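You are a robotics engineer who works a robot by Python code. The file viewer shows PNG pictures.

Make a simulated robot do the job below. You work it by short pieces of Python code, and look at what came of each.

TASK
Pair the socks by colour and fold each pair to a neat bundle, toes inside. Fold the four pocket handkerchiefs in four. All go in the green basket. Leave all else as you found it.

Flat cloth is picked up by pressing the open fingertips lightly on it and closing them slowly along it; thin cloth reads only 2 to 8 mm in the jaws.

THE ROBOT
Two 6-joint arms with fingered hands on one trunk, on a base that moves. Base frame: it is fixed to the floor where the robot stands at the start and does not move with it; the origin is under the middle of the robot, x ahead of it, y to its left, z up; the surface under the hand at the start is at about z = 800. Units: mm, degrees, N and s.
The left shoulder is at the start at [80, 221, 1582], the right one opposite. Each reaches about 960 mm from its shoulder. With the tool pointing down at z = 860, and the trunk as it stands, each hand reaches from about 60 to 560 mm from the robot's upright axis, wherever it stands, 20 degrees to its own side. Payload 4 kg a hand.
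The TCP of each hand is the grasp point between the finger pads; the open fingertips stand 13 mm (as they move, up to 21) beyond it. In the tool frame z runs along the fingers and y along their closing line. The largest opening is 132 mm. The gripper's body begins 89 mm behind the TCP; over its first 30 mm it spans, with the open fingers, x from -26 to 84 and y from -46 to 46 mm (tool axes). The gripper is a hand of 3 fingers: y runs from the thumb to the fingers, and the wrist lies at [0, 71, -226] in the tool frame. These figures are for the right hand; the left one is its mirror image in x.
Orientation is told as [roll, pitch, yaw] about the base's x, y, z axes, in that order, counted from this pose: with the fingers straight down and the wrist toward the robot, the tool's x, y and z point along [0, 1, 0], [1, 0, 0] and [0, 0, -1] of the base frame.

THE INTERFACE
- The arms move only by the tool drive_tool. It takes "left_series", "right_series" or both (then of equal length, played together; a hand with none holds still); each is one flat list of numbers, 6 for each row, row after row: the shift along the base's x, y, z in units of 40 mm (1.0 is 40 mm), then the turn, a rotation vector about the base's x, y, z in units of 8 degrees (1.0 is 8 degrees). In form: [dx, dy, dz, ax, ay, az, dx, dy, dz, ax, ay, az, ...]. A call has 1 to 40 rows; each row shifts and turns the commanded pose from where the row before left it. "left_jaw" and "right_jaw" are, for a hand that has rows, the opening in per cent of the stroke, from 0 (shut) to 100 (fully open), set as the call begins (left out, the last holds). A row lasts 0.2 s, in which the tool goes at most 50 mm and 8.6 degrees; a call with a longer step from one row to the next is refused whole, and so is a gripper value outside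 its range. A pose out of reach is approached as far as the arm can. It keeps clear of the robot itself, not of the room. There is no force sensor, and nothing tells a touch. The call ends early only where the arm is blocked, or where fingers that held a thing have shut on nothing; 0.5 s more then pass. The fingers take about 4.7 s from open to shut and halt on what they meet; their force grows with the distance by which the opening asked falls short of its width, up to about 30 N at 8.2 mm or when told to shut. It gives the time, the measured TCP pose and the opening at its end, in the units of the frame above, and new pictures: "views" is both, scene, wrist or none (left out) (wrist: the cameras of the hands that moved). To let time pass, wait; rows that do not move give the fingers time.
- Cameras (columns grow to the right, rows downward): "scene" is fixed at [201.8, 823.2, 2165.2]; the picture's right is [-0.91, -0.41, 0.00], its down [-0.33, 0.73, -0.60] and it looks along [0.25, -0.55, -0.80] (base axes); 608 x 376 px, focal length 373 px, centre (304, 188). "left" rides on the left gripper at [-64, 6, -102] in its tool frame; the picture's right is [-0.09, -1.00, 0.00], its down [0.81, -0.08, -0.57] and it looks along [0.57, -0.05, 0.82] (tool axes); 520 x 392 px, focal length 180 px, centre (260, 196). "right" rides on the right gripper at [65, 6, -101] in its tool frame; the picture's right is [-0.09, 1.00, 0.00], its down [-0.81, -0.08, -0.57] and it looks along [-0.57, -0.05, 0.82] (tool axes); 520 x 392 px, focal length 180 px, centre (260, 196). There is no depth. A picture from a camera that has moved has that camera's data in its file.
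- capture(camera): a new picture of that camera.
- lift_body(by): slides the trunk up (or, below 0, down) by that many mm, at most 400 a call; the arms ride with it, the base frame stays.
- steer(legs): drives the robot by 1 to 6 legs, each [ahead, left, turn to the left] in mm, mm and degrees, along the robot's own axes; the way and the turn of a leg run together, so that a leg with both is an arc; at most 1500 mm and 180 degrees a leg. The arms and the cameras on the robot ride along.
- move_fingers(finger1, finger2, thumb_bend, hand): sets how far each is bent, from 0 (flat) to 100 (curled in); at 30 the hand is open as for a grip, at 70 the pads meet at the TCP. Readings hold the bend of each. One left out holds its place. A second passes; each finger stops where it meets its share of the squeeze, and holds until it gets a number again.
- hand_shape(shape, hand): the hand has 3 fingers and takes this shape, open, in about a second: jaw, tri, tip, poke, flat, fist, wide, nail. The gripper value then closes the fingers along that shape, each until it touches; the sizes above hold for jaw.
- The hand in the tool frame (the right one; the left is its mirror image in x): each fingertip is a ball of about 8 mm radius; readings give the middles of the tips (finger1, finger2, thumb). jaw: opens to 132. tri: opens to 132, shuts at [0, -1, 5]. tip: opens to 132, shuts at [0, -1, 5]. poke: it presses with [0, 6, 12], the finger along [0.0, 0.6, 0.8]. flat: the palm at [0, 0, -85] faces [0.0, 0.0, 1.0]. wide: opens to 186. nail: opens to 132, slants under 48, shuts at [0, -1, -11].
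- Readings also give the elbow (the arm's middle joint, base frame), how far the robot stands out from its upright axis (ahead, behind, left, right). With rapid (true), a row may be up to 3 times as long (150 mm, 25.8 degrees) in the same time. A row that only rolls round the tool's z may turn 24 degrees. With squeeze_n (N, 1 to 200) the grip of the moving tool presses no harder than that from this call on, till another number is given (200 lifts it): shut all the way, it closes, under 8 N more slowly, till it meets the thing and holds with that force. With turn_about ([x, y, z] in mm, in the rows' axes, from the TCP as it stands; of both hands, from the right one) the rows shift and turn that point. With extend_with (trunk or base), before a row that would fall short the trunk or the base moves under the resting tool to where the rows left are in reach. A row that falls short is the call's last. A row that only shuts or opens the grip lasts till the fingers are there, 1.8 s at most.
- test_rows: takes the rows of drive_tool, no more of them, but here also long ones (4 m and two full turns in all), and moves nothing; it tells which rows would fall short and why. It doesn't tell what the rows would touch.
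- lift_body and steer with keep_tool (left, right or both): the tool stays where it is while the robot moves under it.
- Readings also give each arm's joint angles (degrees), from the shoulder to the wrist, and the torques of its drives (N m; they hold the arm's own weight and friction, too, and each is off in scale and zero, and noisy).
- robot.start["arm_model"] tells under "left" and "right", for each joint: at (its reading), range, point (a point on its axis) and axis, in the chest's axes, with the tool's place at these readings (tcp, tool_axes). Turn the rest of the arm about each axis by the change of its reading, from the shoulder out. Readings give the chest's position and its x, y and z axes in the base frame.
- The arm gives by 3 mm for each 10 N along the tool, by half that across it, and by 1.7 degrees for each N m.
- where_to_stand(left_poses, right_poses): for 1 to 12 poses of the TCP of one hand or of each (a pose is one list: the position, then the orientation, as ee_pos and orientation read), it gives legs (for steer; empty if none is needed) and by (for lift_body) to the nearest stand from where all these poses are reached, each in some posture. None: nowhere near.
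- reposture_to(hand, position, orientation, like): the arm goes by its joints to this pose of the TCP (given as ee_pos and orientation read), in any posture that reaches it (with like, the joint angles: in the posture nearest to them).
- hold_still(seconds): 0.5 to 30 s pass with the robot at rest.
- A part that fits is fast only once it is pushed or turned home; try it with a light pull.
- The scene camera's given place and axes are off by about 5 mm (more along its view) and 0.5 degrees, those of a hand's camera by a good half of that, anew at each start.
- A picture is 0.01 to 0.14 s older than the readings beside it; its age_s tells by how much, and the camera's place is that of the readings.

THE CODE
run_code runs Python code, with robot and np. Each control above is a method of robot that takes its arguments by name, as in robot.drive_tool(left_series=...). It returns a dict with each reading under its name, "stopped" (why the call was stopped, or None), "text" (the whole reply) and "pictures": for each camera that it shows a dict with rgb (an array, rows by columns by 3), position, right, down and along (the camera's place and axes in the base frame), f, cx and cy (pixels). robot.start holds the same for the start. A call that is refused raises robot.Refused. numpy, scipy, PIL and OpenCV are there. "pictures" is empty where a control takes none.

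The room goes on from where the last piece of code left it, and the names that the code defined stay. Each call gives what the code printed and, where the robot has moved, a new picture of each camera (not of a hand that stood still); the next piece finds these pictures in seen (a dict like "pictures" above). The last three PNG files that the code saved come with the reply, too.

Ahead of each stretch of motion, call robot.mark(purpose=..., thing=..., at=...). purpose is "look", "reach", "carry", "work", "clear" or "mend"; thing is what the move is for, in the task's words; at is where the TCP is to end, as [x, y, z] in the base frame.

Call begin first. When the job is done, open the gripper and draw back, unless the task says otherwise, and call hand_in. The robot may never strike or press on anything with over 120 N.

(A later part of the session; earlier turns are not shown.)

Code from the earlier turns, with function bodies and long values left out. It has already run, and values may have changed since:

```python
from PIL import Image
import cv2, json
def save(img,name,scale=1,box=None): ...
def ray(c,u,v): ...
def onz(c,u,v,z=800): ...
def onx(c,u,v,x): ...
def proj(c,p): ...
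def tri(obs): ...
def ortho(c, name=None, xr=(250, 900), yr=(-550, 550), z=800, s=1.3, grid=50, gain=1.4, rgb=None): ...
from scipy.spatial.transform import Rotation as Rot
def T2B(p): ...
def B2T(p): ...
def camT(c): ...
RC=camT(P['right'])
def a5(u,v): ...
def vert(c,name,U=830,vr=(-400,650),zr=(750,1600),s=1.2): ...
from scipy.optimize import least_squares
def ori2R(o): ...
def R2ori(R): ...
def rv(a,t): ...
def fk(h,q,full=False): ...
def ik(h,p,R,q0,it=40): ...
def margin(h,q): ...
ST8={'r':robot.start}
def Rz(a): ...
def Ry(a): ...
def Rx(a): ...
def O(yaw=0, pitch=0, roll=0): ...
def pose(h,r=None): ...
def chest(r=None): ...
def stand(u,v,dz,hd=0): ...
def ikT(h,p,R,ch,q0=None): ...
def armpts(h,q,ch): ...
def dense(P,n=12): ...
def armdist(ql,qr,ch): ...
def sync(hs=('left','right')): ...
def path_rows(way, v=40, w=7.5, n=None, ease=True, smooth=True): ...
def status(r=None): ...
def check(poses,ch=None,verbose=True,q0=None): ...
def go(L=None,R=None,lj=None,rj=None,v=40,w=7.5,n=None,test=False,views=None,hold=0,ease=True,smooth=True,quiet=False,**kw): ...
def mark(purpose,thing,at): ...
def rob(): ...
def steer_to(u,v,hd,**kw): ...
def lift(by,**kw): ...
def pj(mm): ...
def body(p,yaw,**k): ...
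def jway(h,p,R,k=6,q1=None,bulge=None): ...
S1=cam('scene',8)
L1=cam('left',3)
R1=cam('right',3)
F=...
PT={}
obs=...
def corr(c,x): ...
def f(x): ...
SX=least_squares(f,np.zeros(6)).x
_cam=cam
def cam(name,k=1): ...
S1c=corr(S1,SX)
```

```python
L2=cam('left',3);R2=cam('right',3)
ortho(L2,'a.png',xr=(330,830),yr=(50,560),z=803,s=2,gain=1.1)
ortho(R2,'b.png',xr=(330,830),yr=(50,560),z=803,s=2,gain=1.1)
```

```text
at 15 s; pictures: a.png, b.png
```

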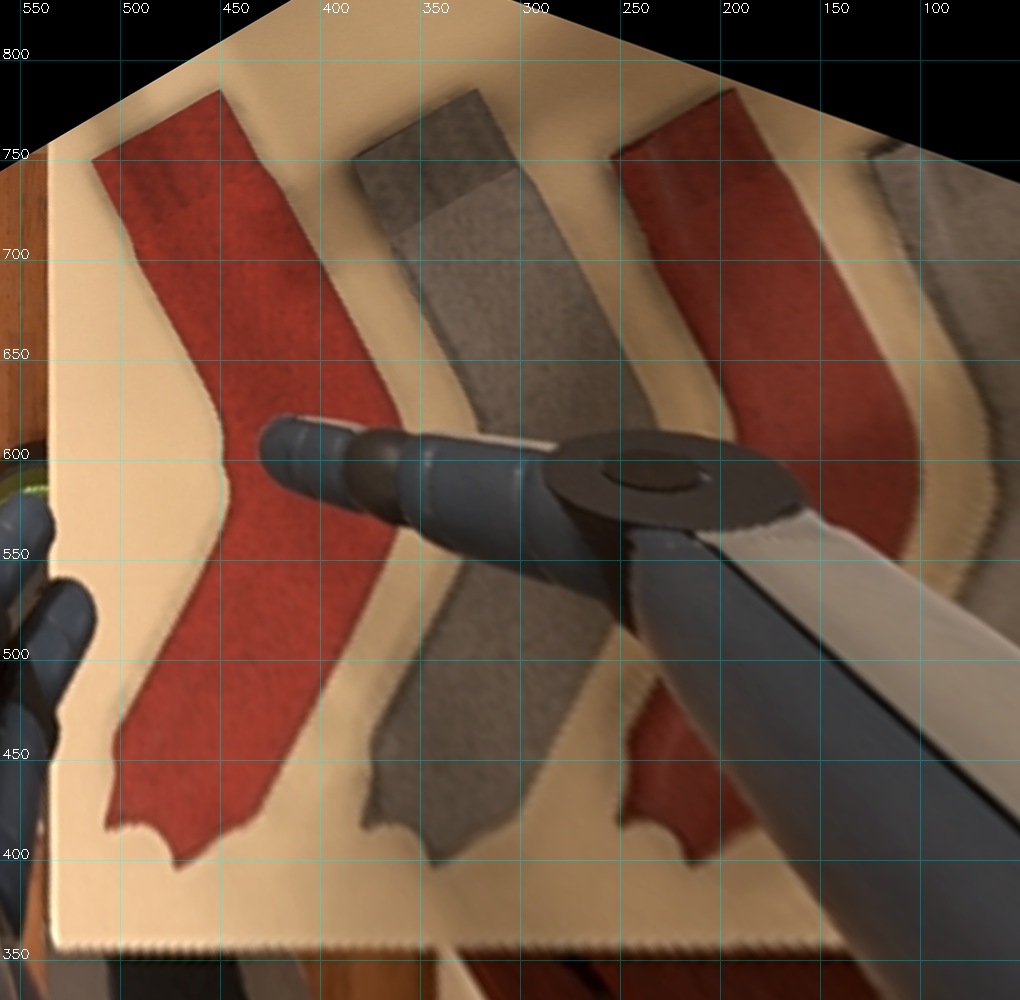

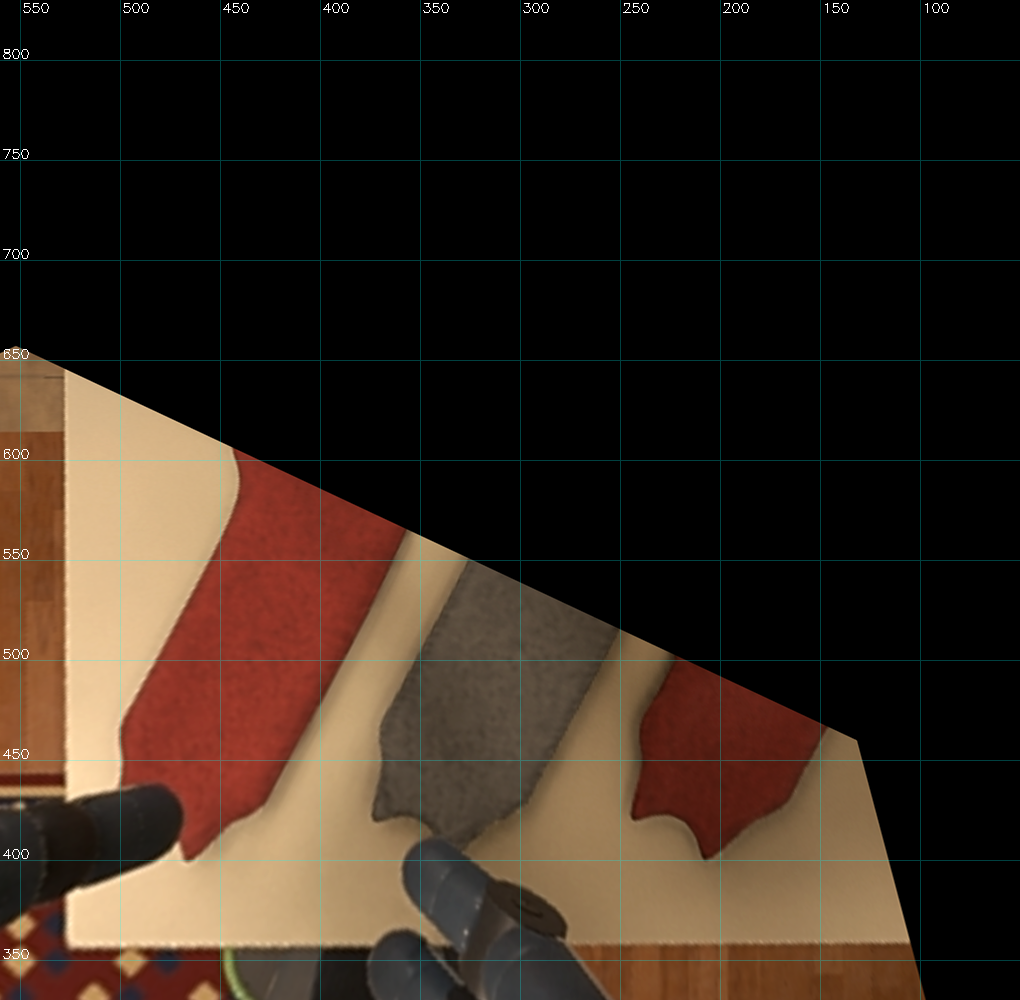

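```python
def hcorr(c,x):
    d=dict(c);B=np.array([c['right'],c['down'],c['along']]).T
    Rr=Rot.from_rotvec(B@x[:3]*0.005).as_matrix()
    for k in ('right','down','along'): d[k]=Rr@c[k]
    d['position']=c['position']+B@x[3:]*3;return d
OB=[]
for k,(l,r_,s) in F.items():
    OB+=[(k,'L',L1,np.array(l)/2.5),(k,'R',R1,np.array(r_)/2.5)]
OB+=[('c4a','L',L1,np.array([1023,90])/2.5),('c4b','L',L1,np.array([1120,127])/2.5)]
for k,p in {'1a':(416,507.5),'1b':(395,471.5),'2a':(416,379.5),'2b':(395.5,343),'3a':(416.5,252.5),'3b':(396,214),'c1a':(750,514),'c1b':(785.5,450),'c2a':(750.5,384.5),'c2b':(786,321),'c3a':(751.5,255),'c3b':(786.5,192.5),'FL':(354,535)}.items():
    OB.append((k,'L',L2,proj(L2,[*p,803])[0]))
for k,p in {'1b':(399.5,466.5),'2a':(420,374),'3a':(420.5,244),'3b':(400,207),'FL':(356,526.5)}.items():
    OB.append((k,'R',R2,proj(R2,[*p,803])[0]))
def fp(c,R_,p_,tip): return p_+R_@np.array(tip)
# fingertip ball centres (picked at 2.5x) with the 50 mm opening
pl,Rl=pose('left');pr,Rr_=pose('right')
for h,c,nm in (('left',L2,'a.png'),('right',R2,'b.png')):
    p,R=pose(h);im=cv2.resize(c['rgb'],None,fx=6,fy=6,interpolation=cv2.INTER_CUBIC)
    im=np.clip(im*1.6,0,255).astype(np.uint8)
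    for t in ST8['r'][h+'_fingertips']:
        uv,d=proj(c,p+R@np.array(t));cv2.circle(im,tuple((uv*6).astype(int)),int(8*180/d*6),(0,255,0),1)
    Image.fromarray(im[780:1380,1000:2200]).save(nm)
def model(k,x):
    # socks repeat every sp along direction th
    sp,th,z=x[12:15]
    base={'a':x[15:17],'b':x[17:19],'ca':x[19:21],'cb':x[21:23]}
    if k=='FL': return np.r_[x[23:25],z-2]
    i=int(k[-2])-1;b=base[('c' if k[0]=='c' else '')+k[-1]]
    return np.r_[b-i*sp*np.array([np.sin(th),np.cos(th)]),z]
def f(x):
    return np.r_[np.concatenate([(proj(hcorr(c,x[:6] if w=='L' else x[6:12]),model(k,x))[0]-uv)/0.5 for k,w,c,uv in OB]),x[:12]]
x0=np.r_[np.zeros(12),130,0,803,416,505,396,468,750,512,785,450,353,530]
s=least_squares(f,x0);X=s.x;print(X.round(2),np.abs(s.fun).max())
```

```text
[-1.9000e-01 -7.6000e-01 -0.0000e+00  1.7700e+00 -3.9000e-01 -6.3000e-01
  9.0000e-02 -3.5000e-01  4.3000e-01  2.2000e-01  8.7000e-01  9.7000e-01
  1.2999e+02 -0.0000e+00  8.0127e+02  4.1566e+02  5.0501e+02  3.9522e+02
  4.6783e+02  7.5467e+02  5.1020e+02  7.8987e+02  4.4639e+02  3.5041e+02
  5.3047e+02] 2.6146963450086105
at 15 s; pictures: a.png, b.png
```

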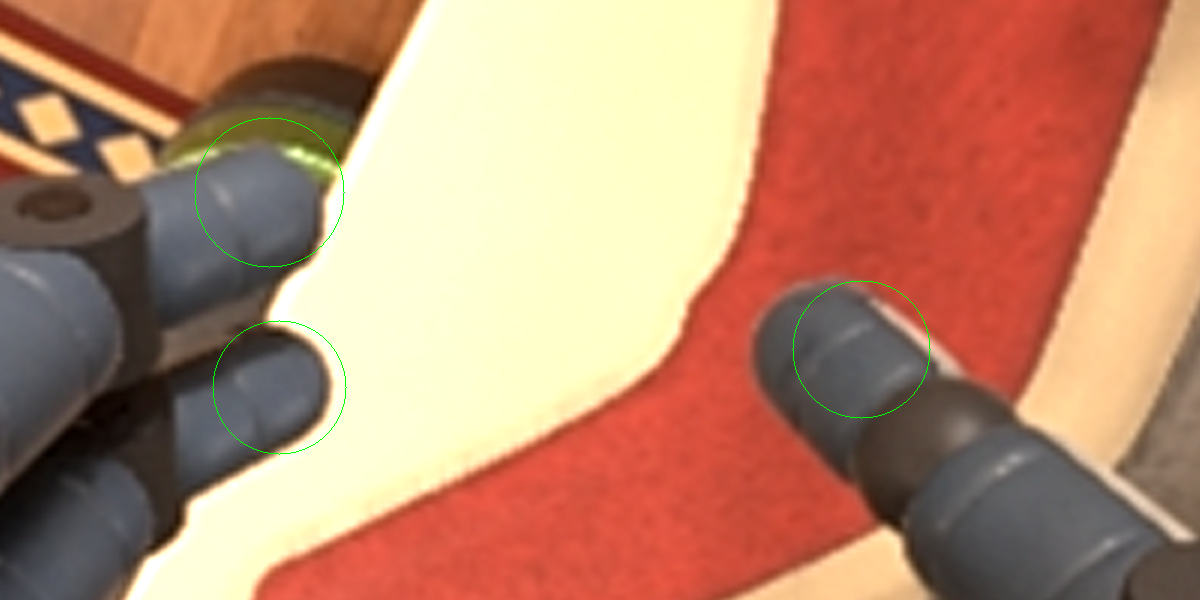

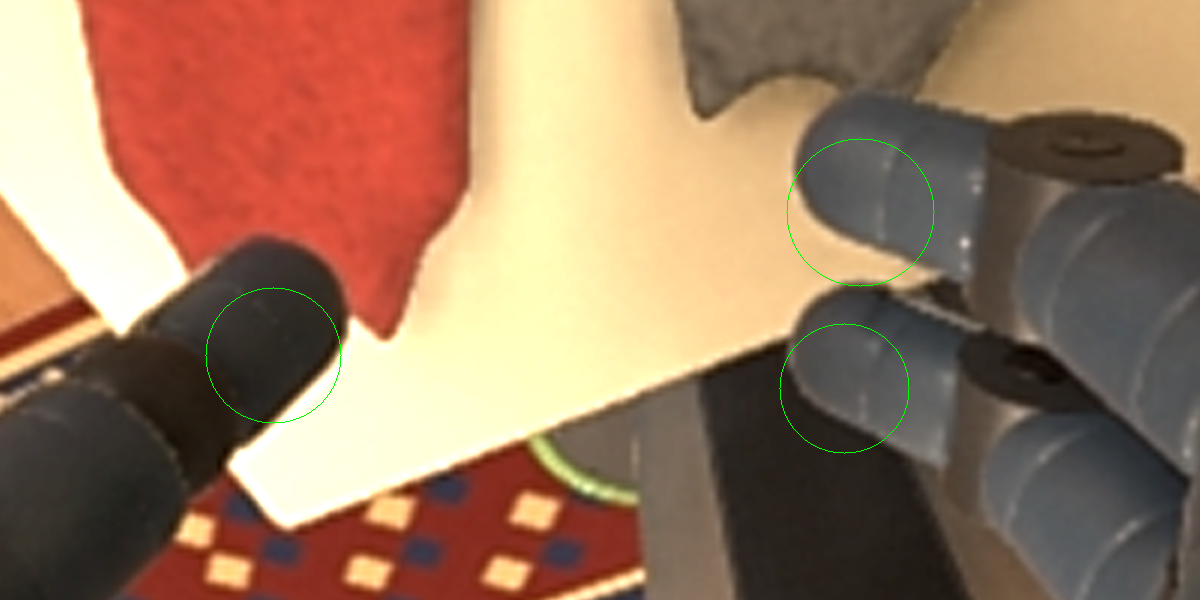

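```python
FT=[]
for h,w,c,px in (('left','L',L2,[(252,213),(266,388),(822,345)]),('right','R',R2,[(868,164),(852,349),(277,304)])):
    p,R=pose(h)
    for t,q in zip(ST8['r'][h+'_fingertips'],px): FT.append((w,c,p+R@np.array(t),(np.array(q)+[1000,780])/6))
def f2(x): return np.r_[f(x),np.concatenate([(proj(hcorr(c,x[:6] if w=='L' else x[6:12]),p)[0]-uv)/1.0 for w,c,p,uv in FT])]
s=least_squares(f2,X);X=s.x;np.set_printoptions(suppress=True);print(X.round(2),np.abs(s.fun).max())
HX={'left':X[:6],'right':X[6:12]}
def fix(name,c):
    c=camT(c);return corr(c,SX) if name=='scene' else hcorr(c,HX[name])
def cam(name,k=1):
    c=_cam(name,k);return corr(c,SX) if name=='scene' else hcorr(c,HX[name])
L2c=hcorr(L2,HX['left'])
ortho(L2c,'a.png',xr=(330,830),yr=(50,560),z=802,s=2,gain=1.1)
gL=np.array([712,449,830.]);gR=np.array([472,452,830.])
go([(gL,O(118))],[(gR,O(-118))],test=True);
for st in [(75,414,-130),(75,250,-130),(75,220,-130),(87,220,-130)]:
    ch=stand(*st)
    for vv,z in ((450,815),(450,880),(190,815),(170,880),(320,815),(320,880)):
        ql,el=ikT('left',[712,vv,z],O(118),ch);qr,er=ikT('right',[472,vv,z],O(-118),ch)
        print(st,vv,z,round(el),round(er),round(armdist(ql,qr,ch)),margin('left',ql).round(),margin('right',qr).round())
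```

```text
[ -0.3   -0.84   0.14   1.27  -0.12  -1.6    0.16  -0.56   0.49  -0.12
   1.73   0.41 130.08  -0.   804.02 415.37 506.83 394.88 469.66 754.67
 511.85 789.85 447.97 350.08 532.36] 2.580246543531416
check rows 5 err {'left': np.float64(0.0), 'right': np.float64(0.3)} margin {'left': 34, 'right': 24} armdist 164 {'left': [-17, 24, 0, 62, 32, -60, 123], 'right': [-34, -10, 0, 104, 20, -57, 148]}
every row is in reach
left fingertips at the last pose, as now bent (base frame): [[801.0, 301.0, 824.0], [777.0, 295.0, 824.0], [806.0, 233.0, 825.0]]
right fingertips at the last pose, as now bent (base frame): [[552.0, 294.0, 824.0], [534.0, 310.0, 824.0], [587.0, 352.0, 825.0]]
(75, 414, -130) 450 815 0 0 175 47.0 29.0
(75, 414, -130) 450 880 0 0 154 46.0 24.0
(75, 414, -130) 190 815 61 0 207 22.0 33.0
(75, 414, -130) 170 880 47 0 219 0.0 22.0
(75, 414, -130) 320 815 0 0 220 10.0 44.0
(75, 414, -130) 320 880 0 0 195 37.0 33.0
(75, 250, -130) 450 815 0 0 127 47.0 8.0
(75, 250, -130) 450 880 0 0 98 38.0 6.0
(75, 250, -130) 190 815 0 0 204 31.0 45.0
(75, 250, -130) 170 880 0 0 190 38.0 33.0
(75, 250, -130) 320 815 0 0 165 50.0 24.0
(75, 250, -130) 320 880 0 0 142 47.0 20.0
(75, 220, -130) 450 815 0 0 118 46.0 5.0
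(75, 220, -130) 450 880 0 0 88 36.0 3.0
(75, 220, -130) 190 815 0 0 195 38.0 40.0
(75, 220, -130) 170 880 0 0 181 40.0 34.0
(75, 220, -130) 320 815 0 0 156 52.0 19.0
(75, 220, -130) 320 880 0 0 132 44.0 16.0
(87, 220, -130) 450 815 0 0 114 44.0 3.0
(87, 220, -130) 450 880 0 0 85 35.0 2.0
(87, 220, -130) 190 815 0 0 192 43.0 39.0
(87, 220, -130) 170 880 0 0 181 38.0 33.0
(87, 220, -130) 320 815 0 0 153 53.0 18.0
(87, 220, -130) 320 880 0 0 131 44.0 15.0
at 15 s; pictures: scene, a.png
```

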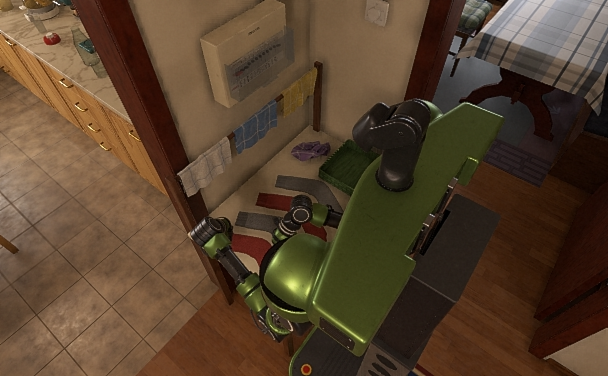

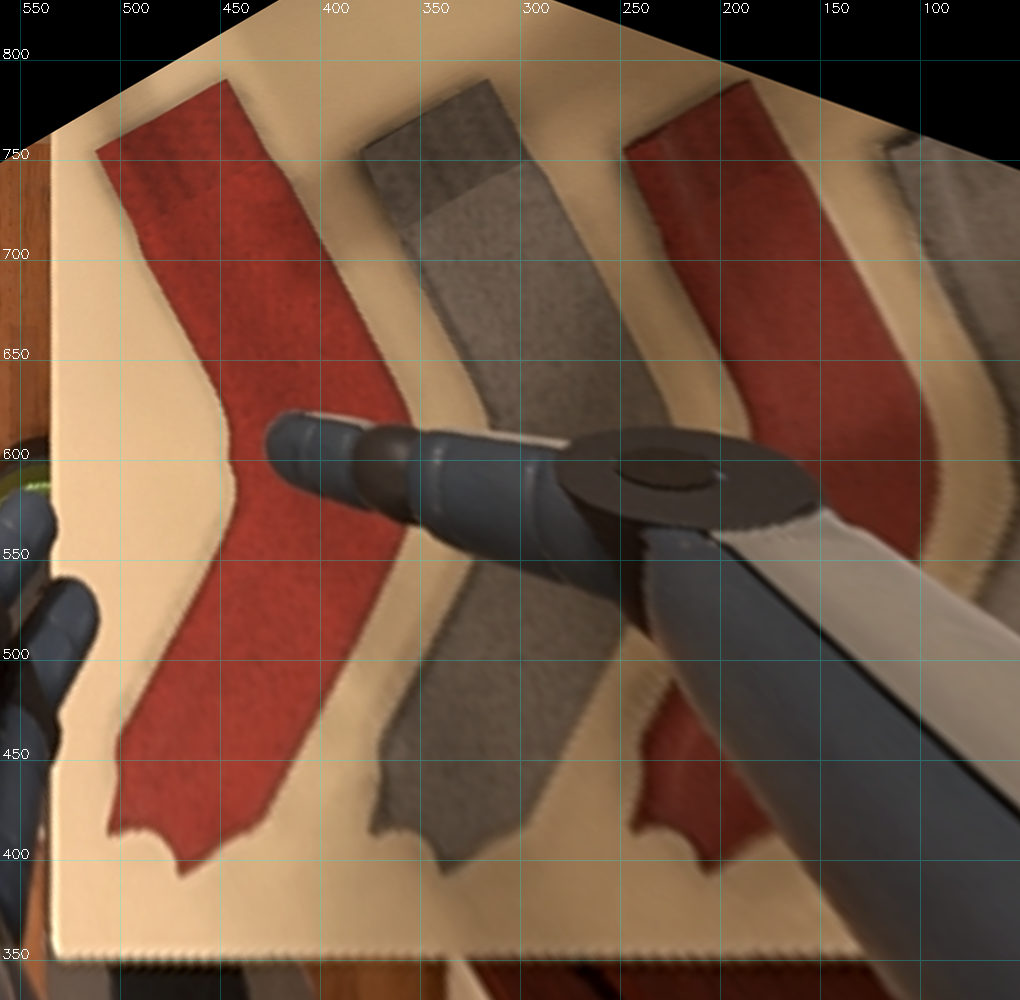

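```python
def tq(r=None):
    r=r or ST8['r']
    for h in ('left','right'): print('   ',h,'tq',r[h+'_joint torques'],'tips',r[h+'_fingertips'])
gL=np.array([712,446,824.]);gR=np.array([472,450,824.])
mark('reach','left red sock',gL-[0,0,9])
go([(gL+[-10,8,40],O(118)),(gL,O(118))],[(gR+[-3,-8,40],O(-118)),(gR,O(-118))],lj=pj(38),rj=pj(38),v=30);tq()
go([(gL-[0,0,8],None)],[(gR-[0,0,8],None)],v=4);tq();print(ST8['r']['chest position'])
```

```text
t 17.4 stopped None
  left [711.6 444.5 822.9] err [-0.4 -1.5 -1.1] rot err 0.2 w 37.2 bend [59.0, 59.0, 58.0] q [-16, 23, 0, 62, 33, -60, 122]
  right [471.4 449.8 823.1] err [-0.6 -0.2 -0.9] rot err 0.2 w 38.4 bend [59.0, 59.0, 58.0] q [-36, -10, 0, 102, 19, -56, 150]
    left tq [-2.1, 16.14, 0.2, 7.33, 0.24, 0.31, 0.1] tips [[-11.5, 26.5, 4.8], [11.2, 26.9, 5.0], [0.7, -27.7, 3.5]]
    right tq [-0.29, 5.56, -0.2, 5.77, 0.15, 0.43, 0.01] tips [[12.0, 27.3, 4.4], [-11.6, 27.3, 5.5], [-0.6, -29.0, 4.3]]
t 18.7 stopped None
  left [711.8 443.9 816.2] err [-0.2 -2.1  0.2] rot err 0.2 w 37.2 bend [59.0, 59.0, 58.0] q [-16, 23, 0, 61, 33, -58, 121]
  right [471.5 449.7 816.2] err [-0.5 -0.3  0.2] rot err 0.2 w 38.4 bend [59.0, 59.0, 58.0] q [-36, -9, 0, 101, 19, -55, 149]
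    left tq [-1.74, 14.58, 0.25, 6.11, 0.19, 0.03, 0.13] tips [[-11.3, 25.8, 5.0], [12.4, 26.1, 4.8], [0.7, -27.7, 3.5]]
    right tq [0.43, 5.49, -0.03, 5.39, 0.13, 0.3, -0.12] tips [[12.0, 27.3, 4.4], [-11.6, 27.3, 5.5], [-0.6, -29.0, 4.3]]
[201.1, 376.2, 1453.9]
at 19 s; pictures: scene, right, left
```

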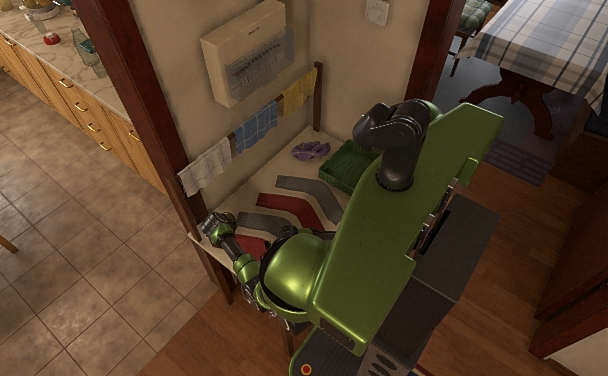

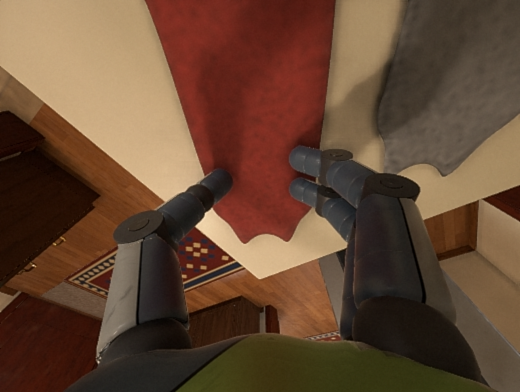

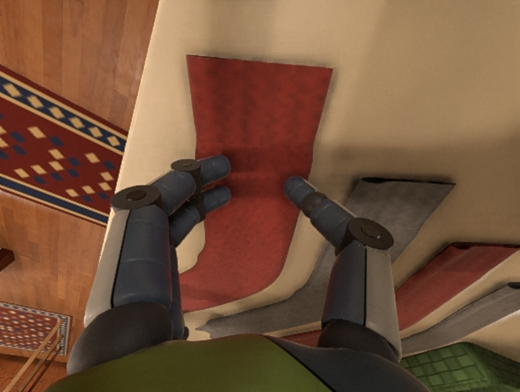

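```python
go([(gL-[0,0,10],None)],[(gR-[0,0,10],None)],lj=0,rj=0,n=1,hold=10);tq()
save(cam('left',2)['rgb'],'a.png',4,(130,40,390,300));save(cam('right',2)['rgb'],'b.png',4,(130,40,390,300))
```

```text
t 22.5 stopped None
  left [711.9 444.4 815.7] err [-0.1 -1.6  1.7] rot err 0.3 w 0.0 bend [70.0, 69.0, 70.0] q [-16, 23, 0, 60, 33, -58, 121]
  right [472.1 449.8 815.8] err [ 0.1 -0.2  1.8] rot err 0.2 w 0.0 bend [72.0, 71.0, 70.0] q [-36, -9, 0, 100, 19, -55, 149]
    left tq [-1.89, 12.23, 0.13, 5.53, 0.23, 0.09, 0.11] tips [[-11.9, 9.0, 5.2], [11.1, 9.8, 4.9], [0.4, -2.5, 4.0]]
    right tq [0.1, 2.81, -0.04, 3.74, 0.0, 0.01, -0.03] tips [[12.1, 2.8, 5.8], [-12.4, 5.0, 5.3], [0.4, -7.5, 3.9]]
at 23 s; pictures: scene, right, left, a.png, b.png
```

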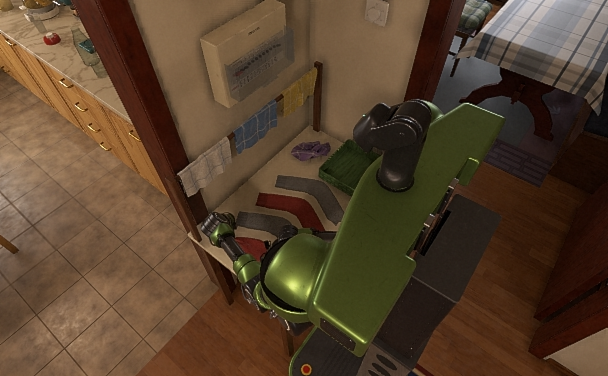

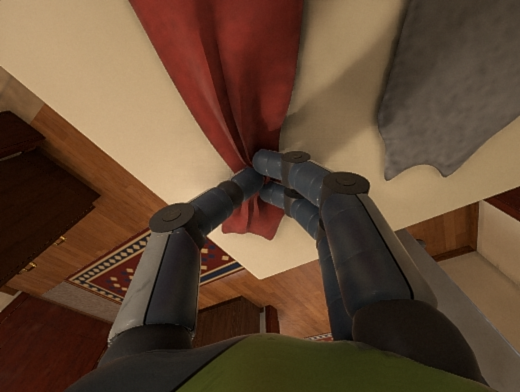

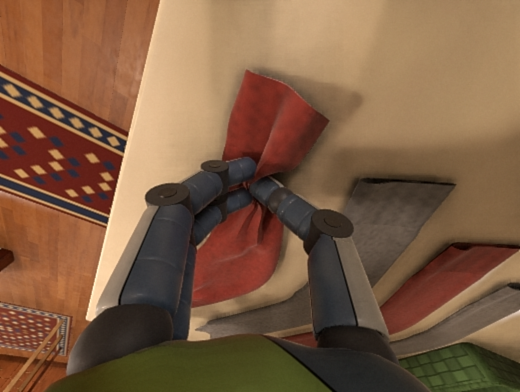

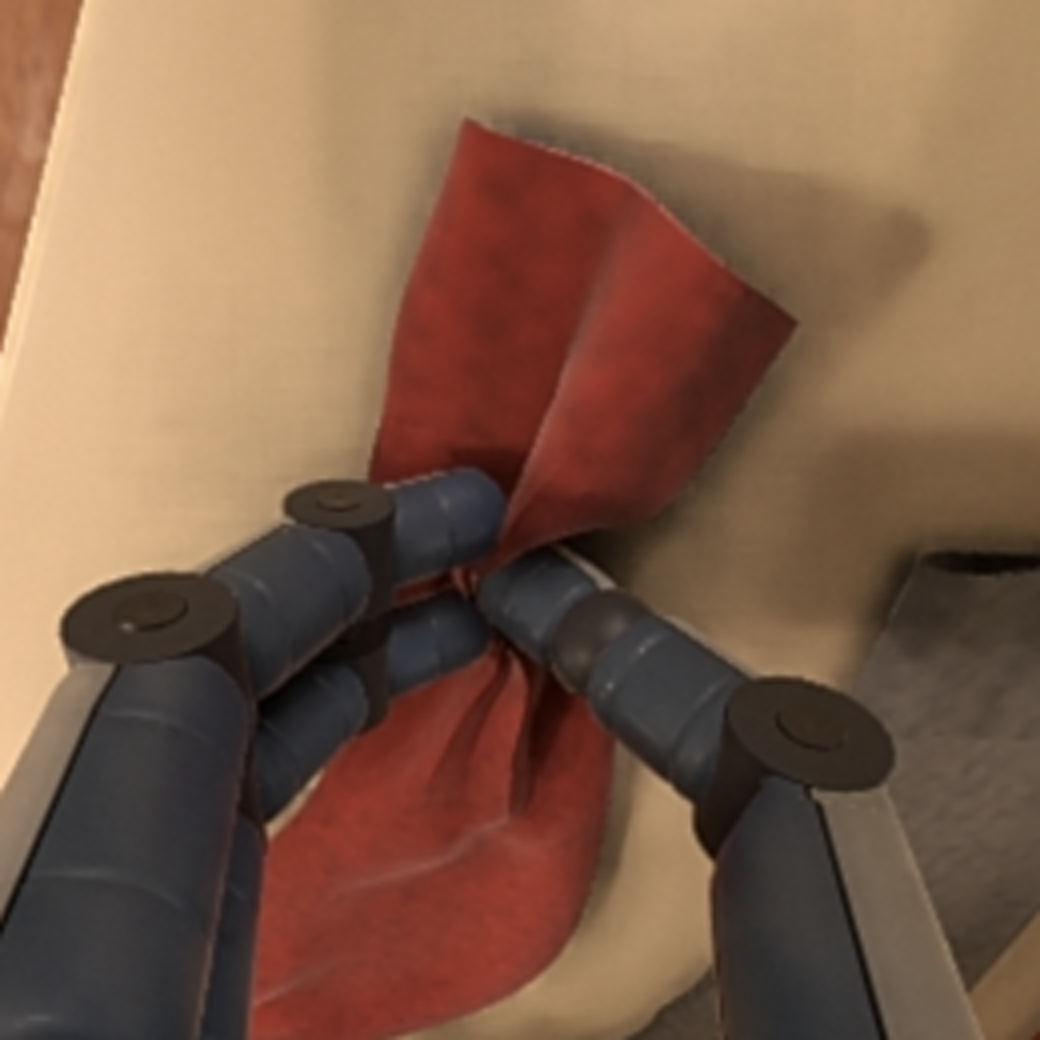

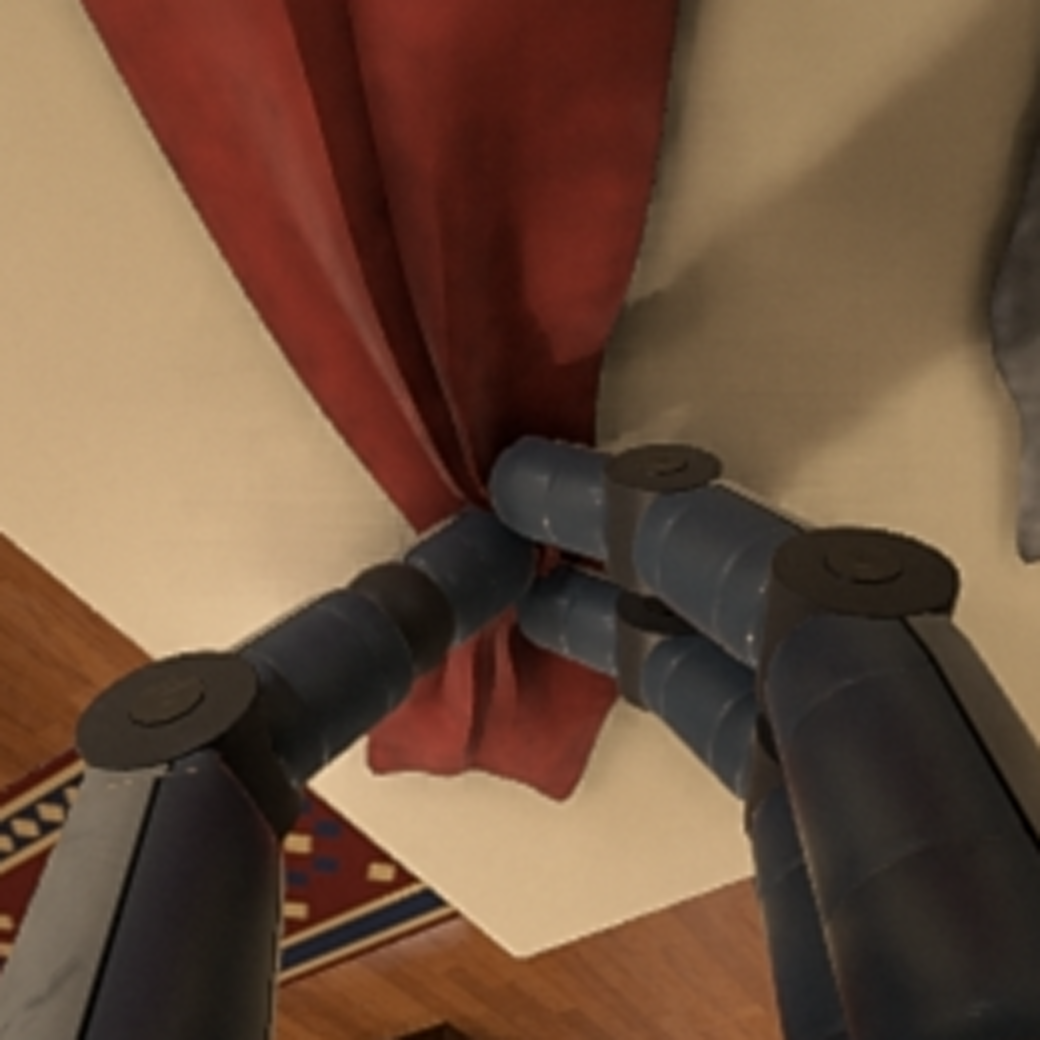

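```python
mark('carry','left red sock',[712,186,815])
go([([712,446,890],None)],[([472,450,890],None)],v=20)
save(cam('left',2)['rgb'],'a.png',2.5);save(cam('right',2)['rgb'],'b.png',2.5);save(cam('scene',4)['rgb'],'c.png',6,(180,160,340,300))
```

```text
t 24.2 stopped None
  left [711.9 444.4 889.5] err [-0.1 -1.6 -0.5] rot err 0.2 w 0.0 bend [70.0, 69.0, 70.0] q [-16, 22, 0, 76, 30, -70, 128]
  right [471.1 450.  889.1] err [-0.9 -0.  -0.9] rot err 0.2 w 0.0 bend [72.0, 71.0, 70.0] q [-36, -9, 0, 113, 17, -66, 154]
at 24 s; pictures: scene, right, left, a.png, b.png, c.png
```

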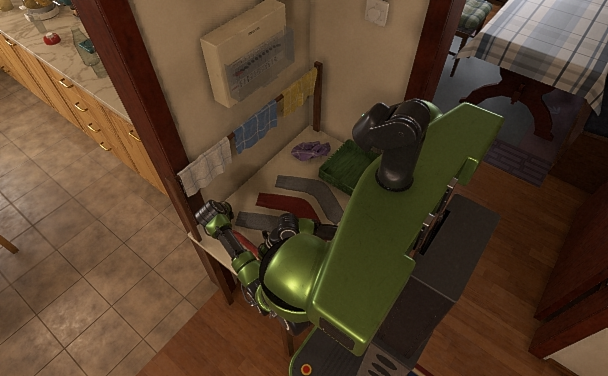

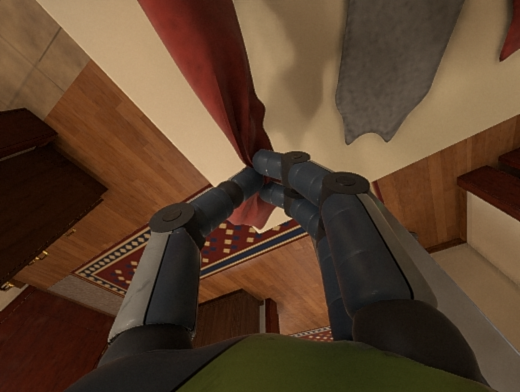

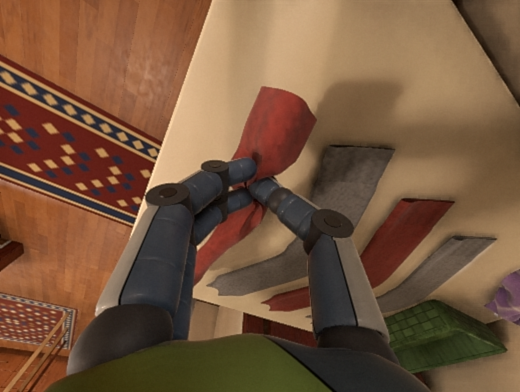

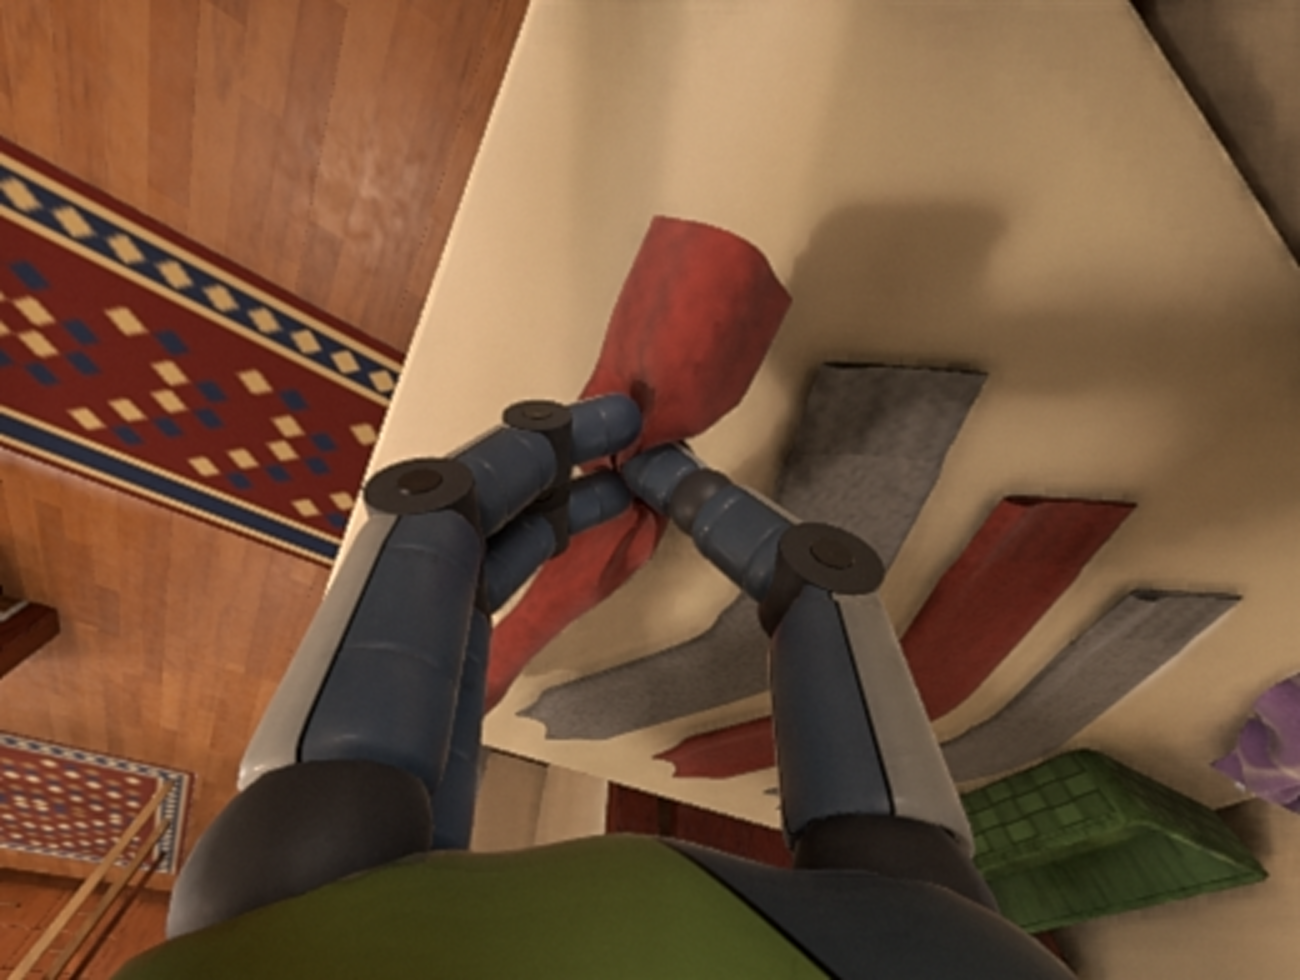

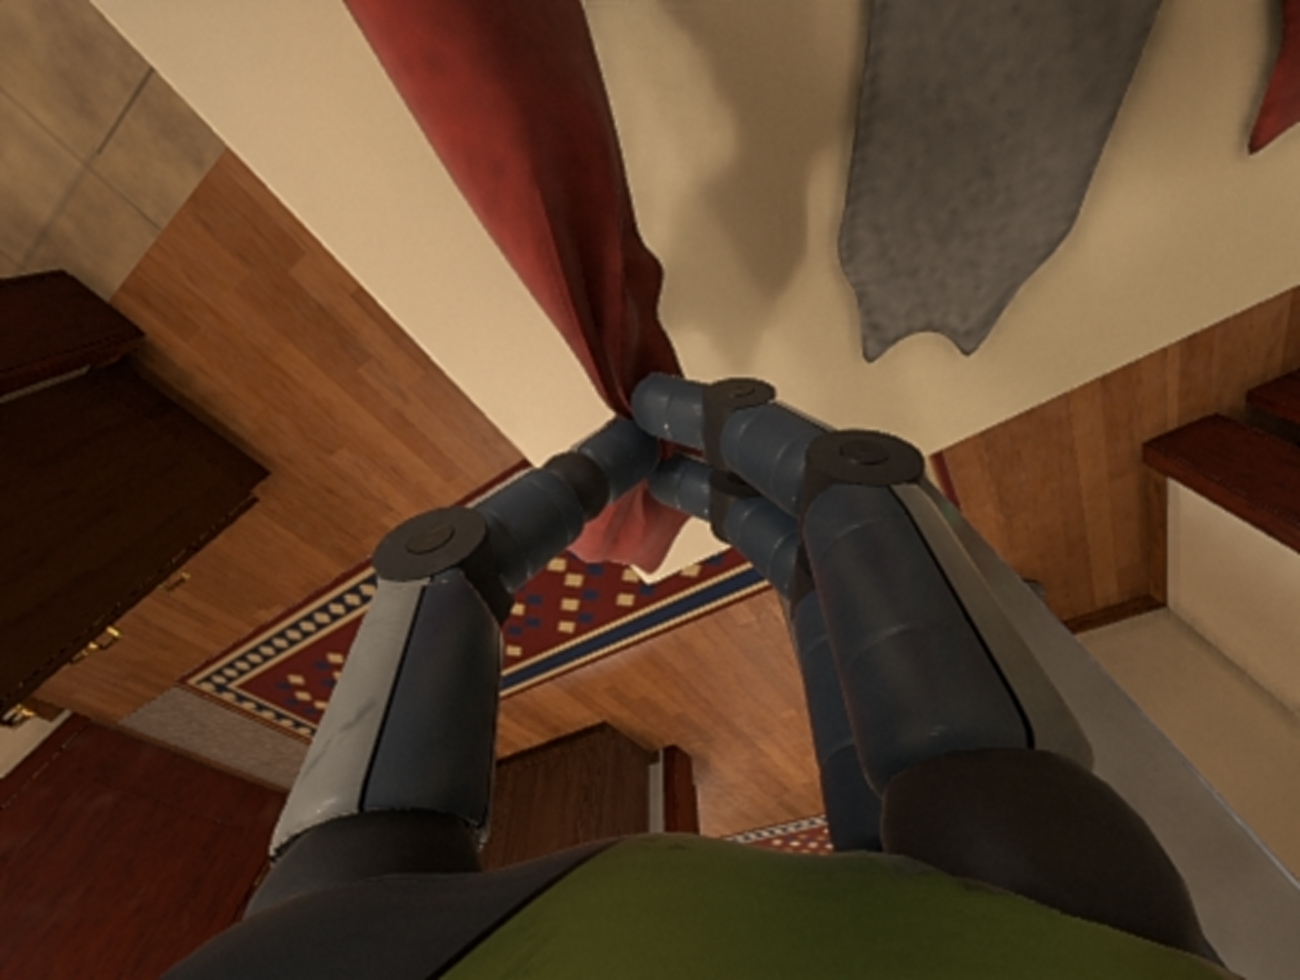

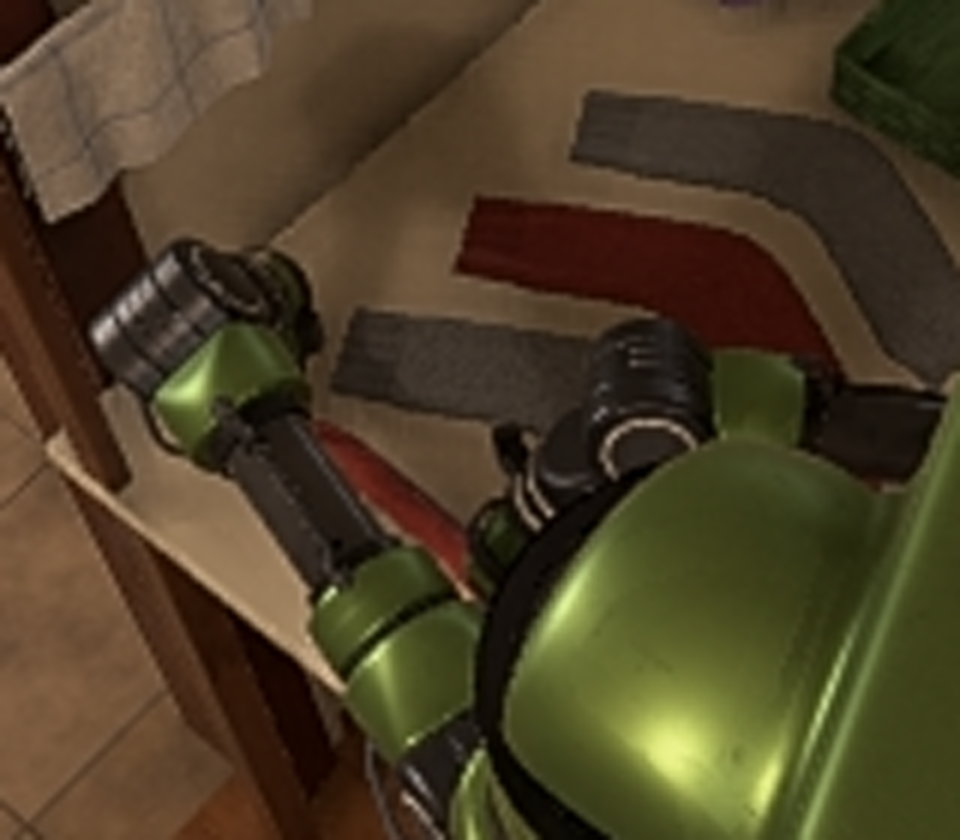

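```python
go([([712,440,930],None)],[([472,444,930],None)],v=25)
u0,v0,h0=rob()
steer_to(80,205,h0)
save(cam('left',2)['rgb'],'a.png',2);save(cam('right',2)['rgb'],'b.png',2);save(cam('scene',4)['rgb'],'c.png',6,(200,140,360,280))
```

```text
t 25.5 stopped None
  left [711.9 437.9 929.1] err [-0.1 -2.1 -0.9] rot err 0.2 w 0.0 bend [70.0, 69.0, 70.0] q [-16, 22, 0, 81, 29, -75, 132]
  right [471.4 443.7 928.9] err [-0.6 -0.3 -1.1] rot err 0.2 w 0.0 bend [72.0, 71.0, 70.0] q [-35, -9, 0, 119, 16, -73, 155]
robot [ 78.  206.1   1.5]
t 28.2 stopped None
  left [704.7 229.2 929.4] err [0. 0. 0.] rot err 0.0 w 0.0 bend [70.0, 69.0, 70.0] q [-16, 23, 0, 79, 30, -75, 131]
  right [464.3 234.1 929.2] err [0. 0. 0.] rot err 0.0 w 0.0 bend [72.0, 71.0, 70.0] q [-36, -8, 0, 118, 16, -73, 155]
at 29 s; pictures: scene, right, left, a.png, b.png, c.png
```

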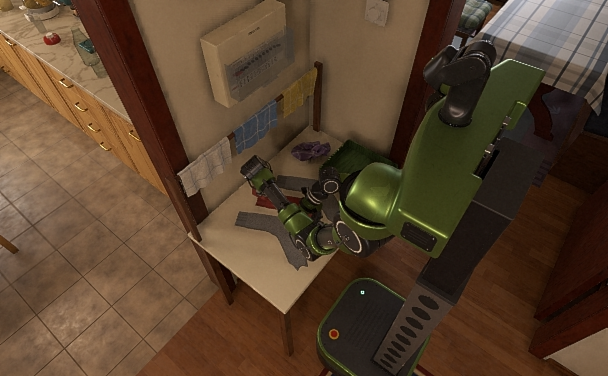

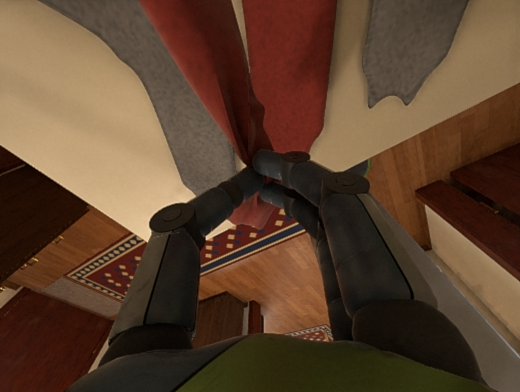

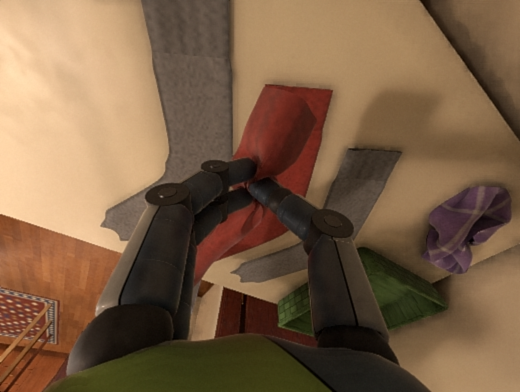

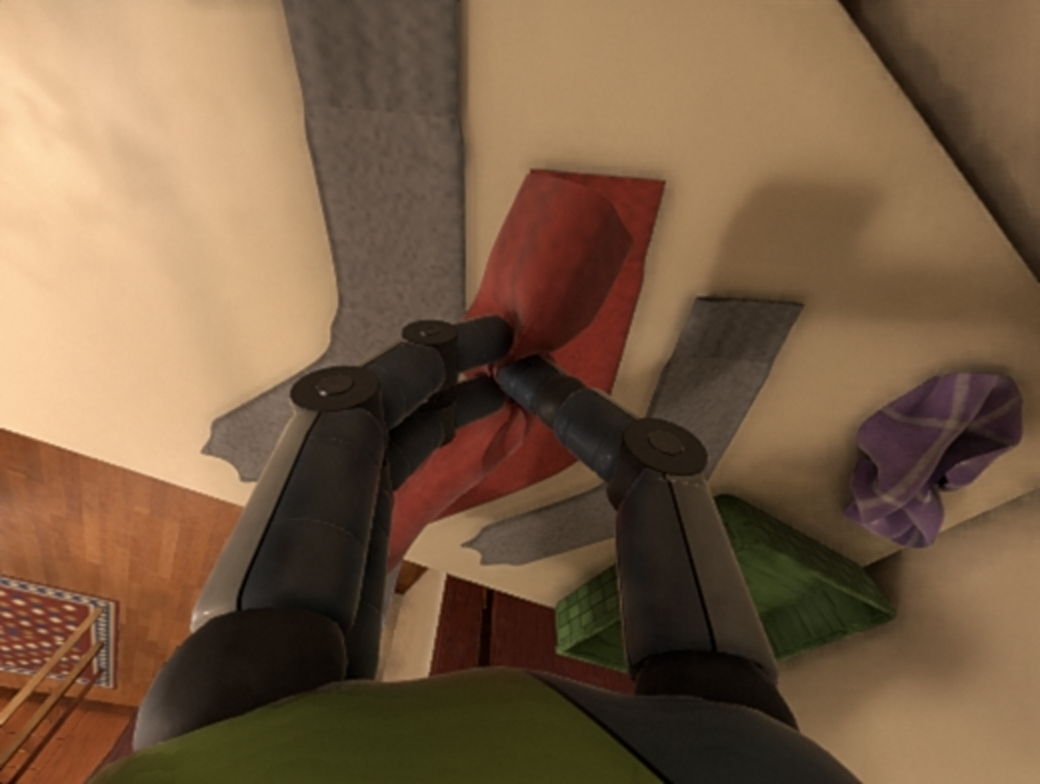

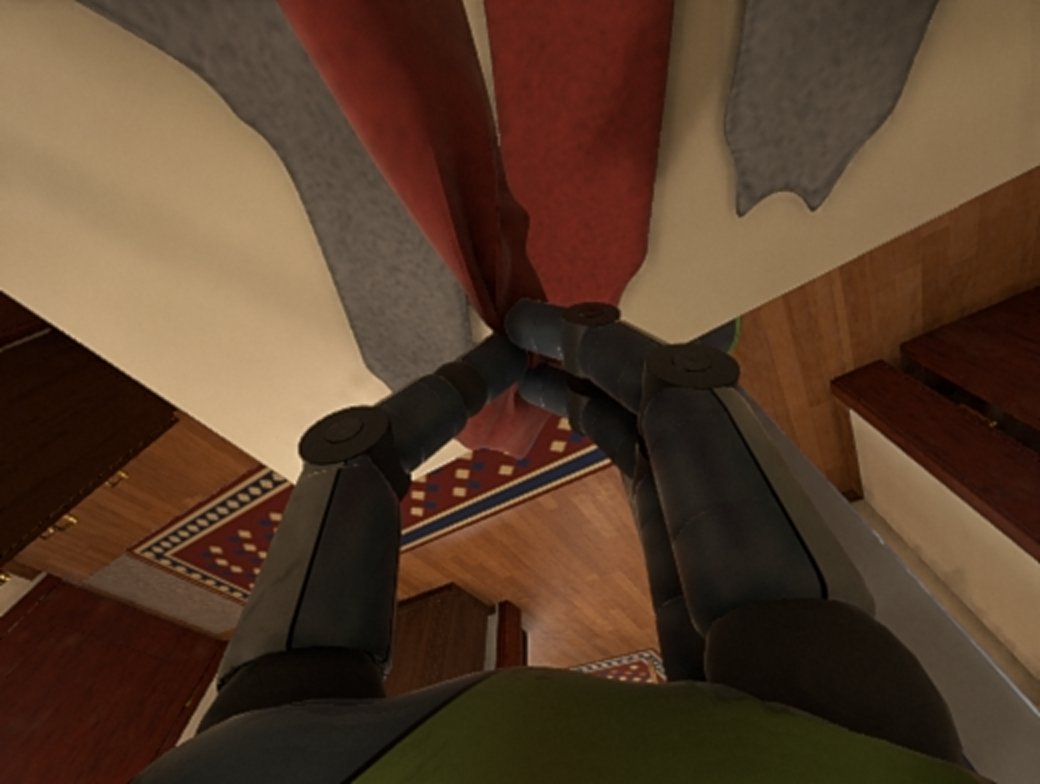

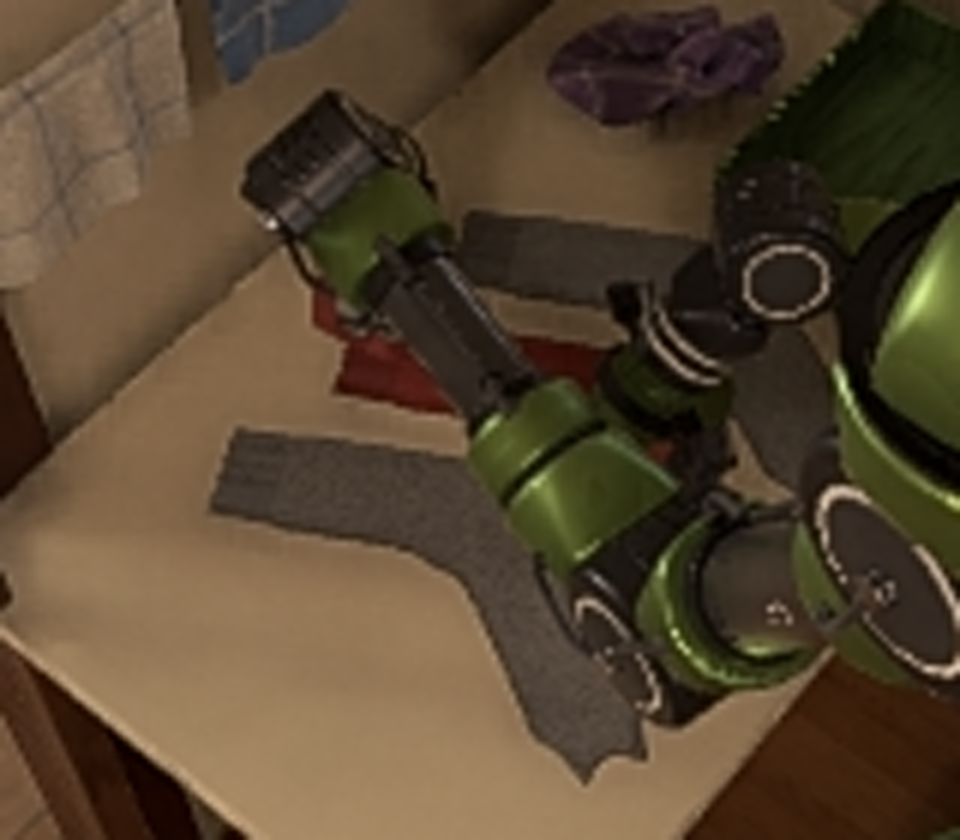

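```python
c=cam('left',2);ortho(c,'a.png',xr=(330,830),yr=(-100,420),z=804,s=1.6,gain=1.2)
Lw=[([712,135,928],O(118)),([712,104,912],None),([712,118,890],None),([712,150,856],None)]
Rw=[([472,139,928],O(-118)),([472,108,912],None),([472,122,890],None),([472,154,856],None)]
_,ps=path_rows({'left':Lw,'right':Rw},v=18);check(ps)
go(Lw,Rw,v=18)
save(cam('left',2)['rgb'],'b.png',2);save(cam('right',2)['rgb'],'c.png',2)
```

```text
check rows 13 err {'left': np.float64(0.3), 'right': np.float64(0.1)} margin {'left': 33, 'right': 21} armdist 143 {'left': [-24, 32, 0, 54, 29, -56, 131], 'right': [-19, -14, 0, 111, 28, -67, 134]}
t 32.8 stopped None
  left [711.5 150.6 855.7] err [-0.5  0.6 -0.3] rot err 0.2 w 0.0 bend [70.0, 69.0, 70.0] q [-23, 29, 0, 58, 29, -57, 130]
  right [472.2 153.5 856.1] err [ 0.2 -0.5  0.1] rot err 0.2 w 0.0 bend [72.0, 71.0, 70.0] q [-22, -14, 0, 111, 26, -66, 137]
at 33 s; pictures: scene, right, left, a.png, b.png, c.png
```

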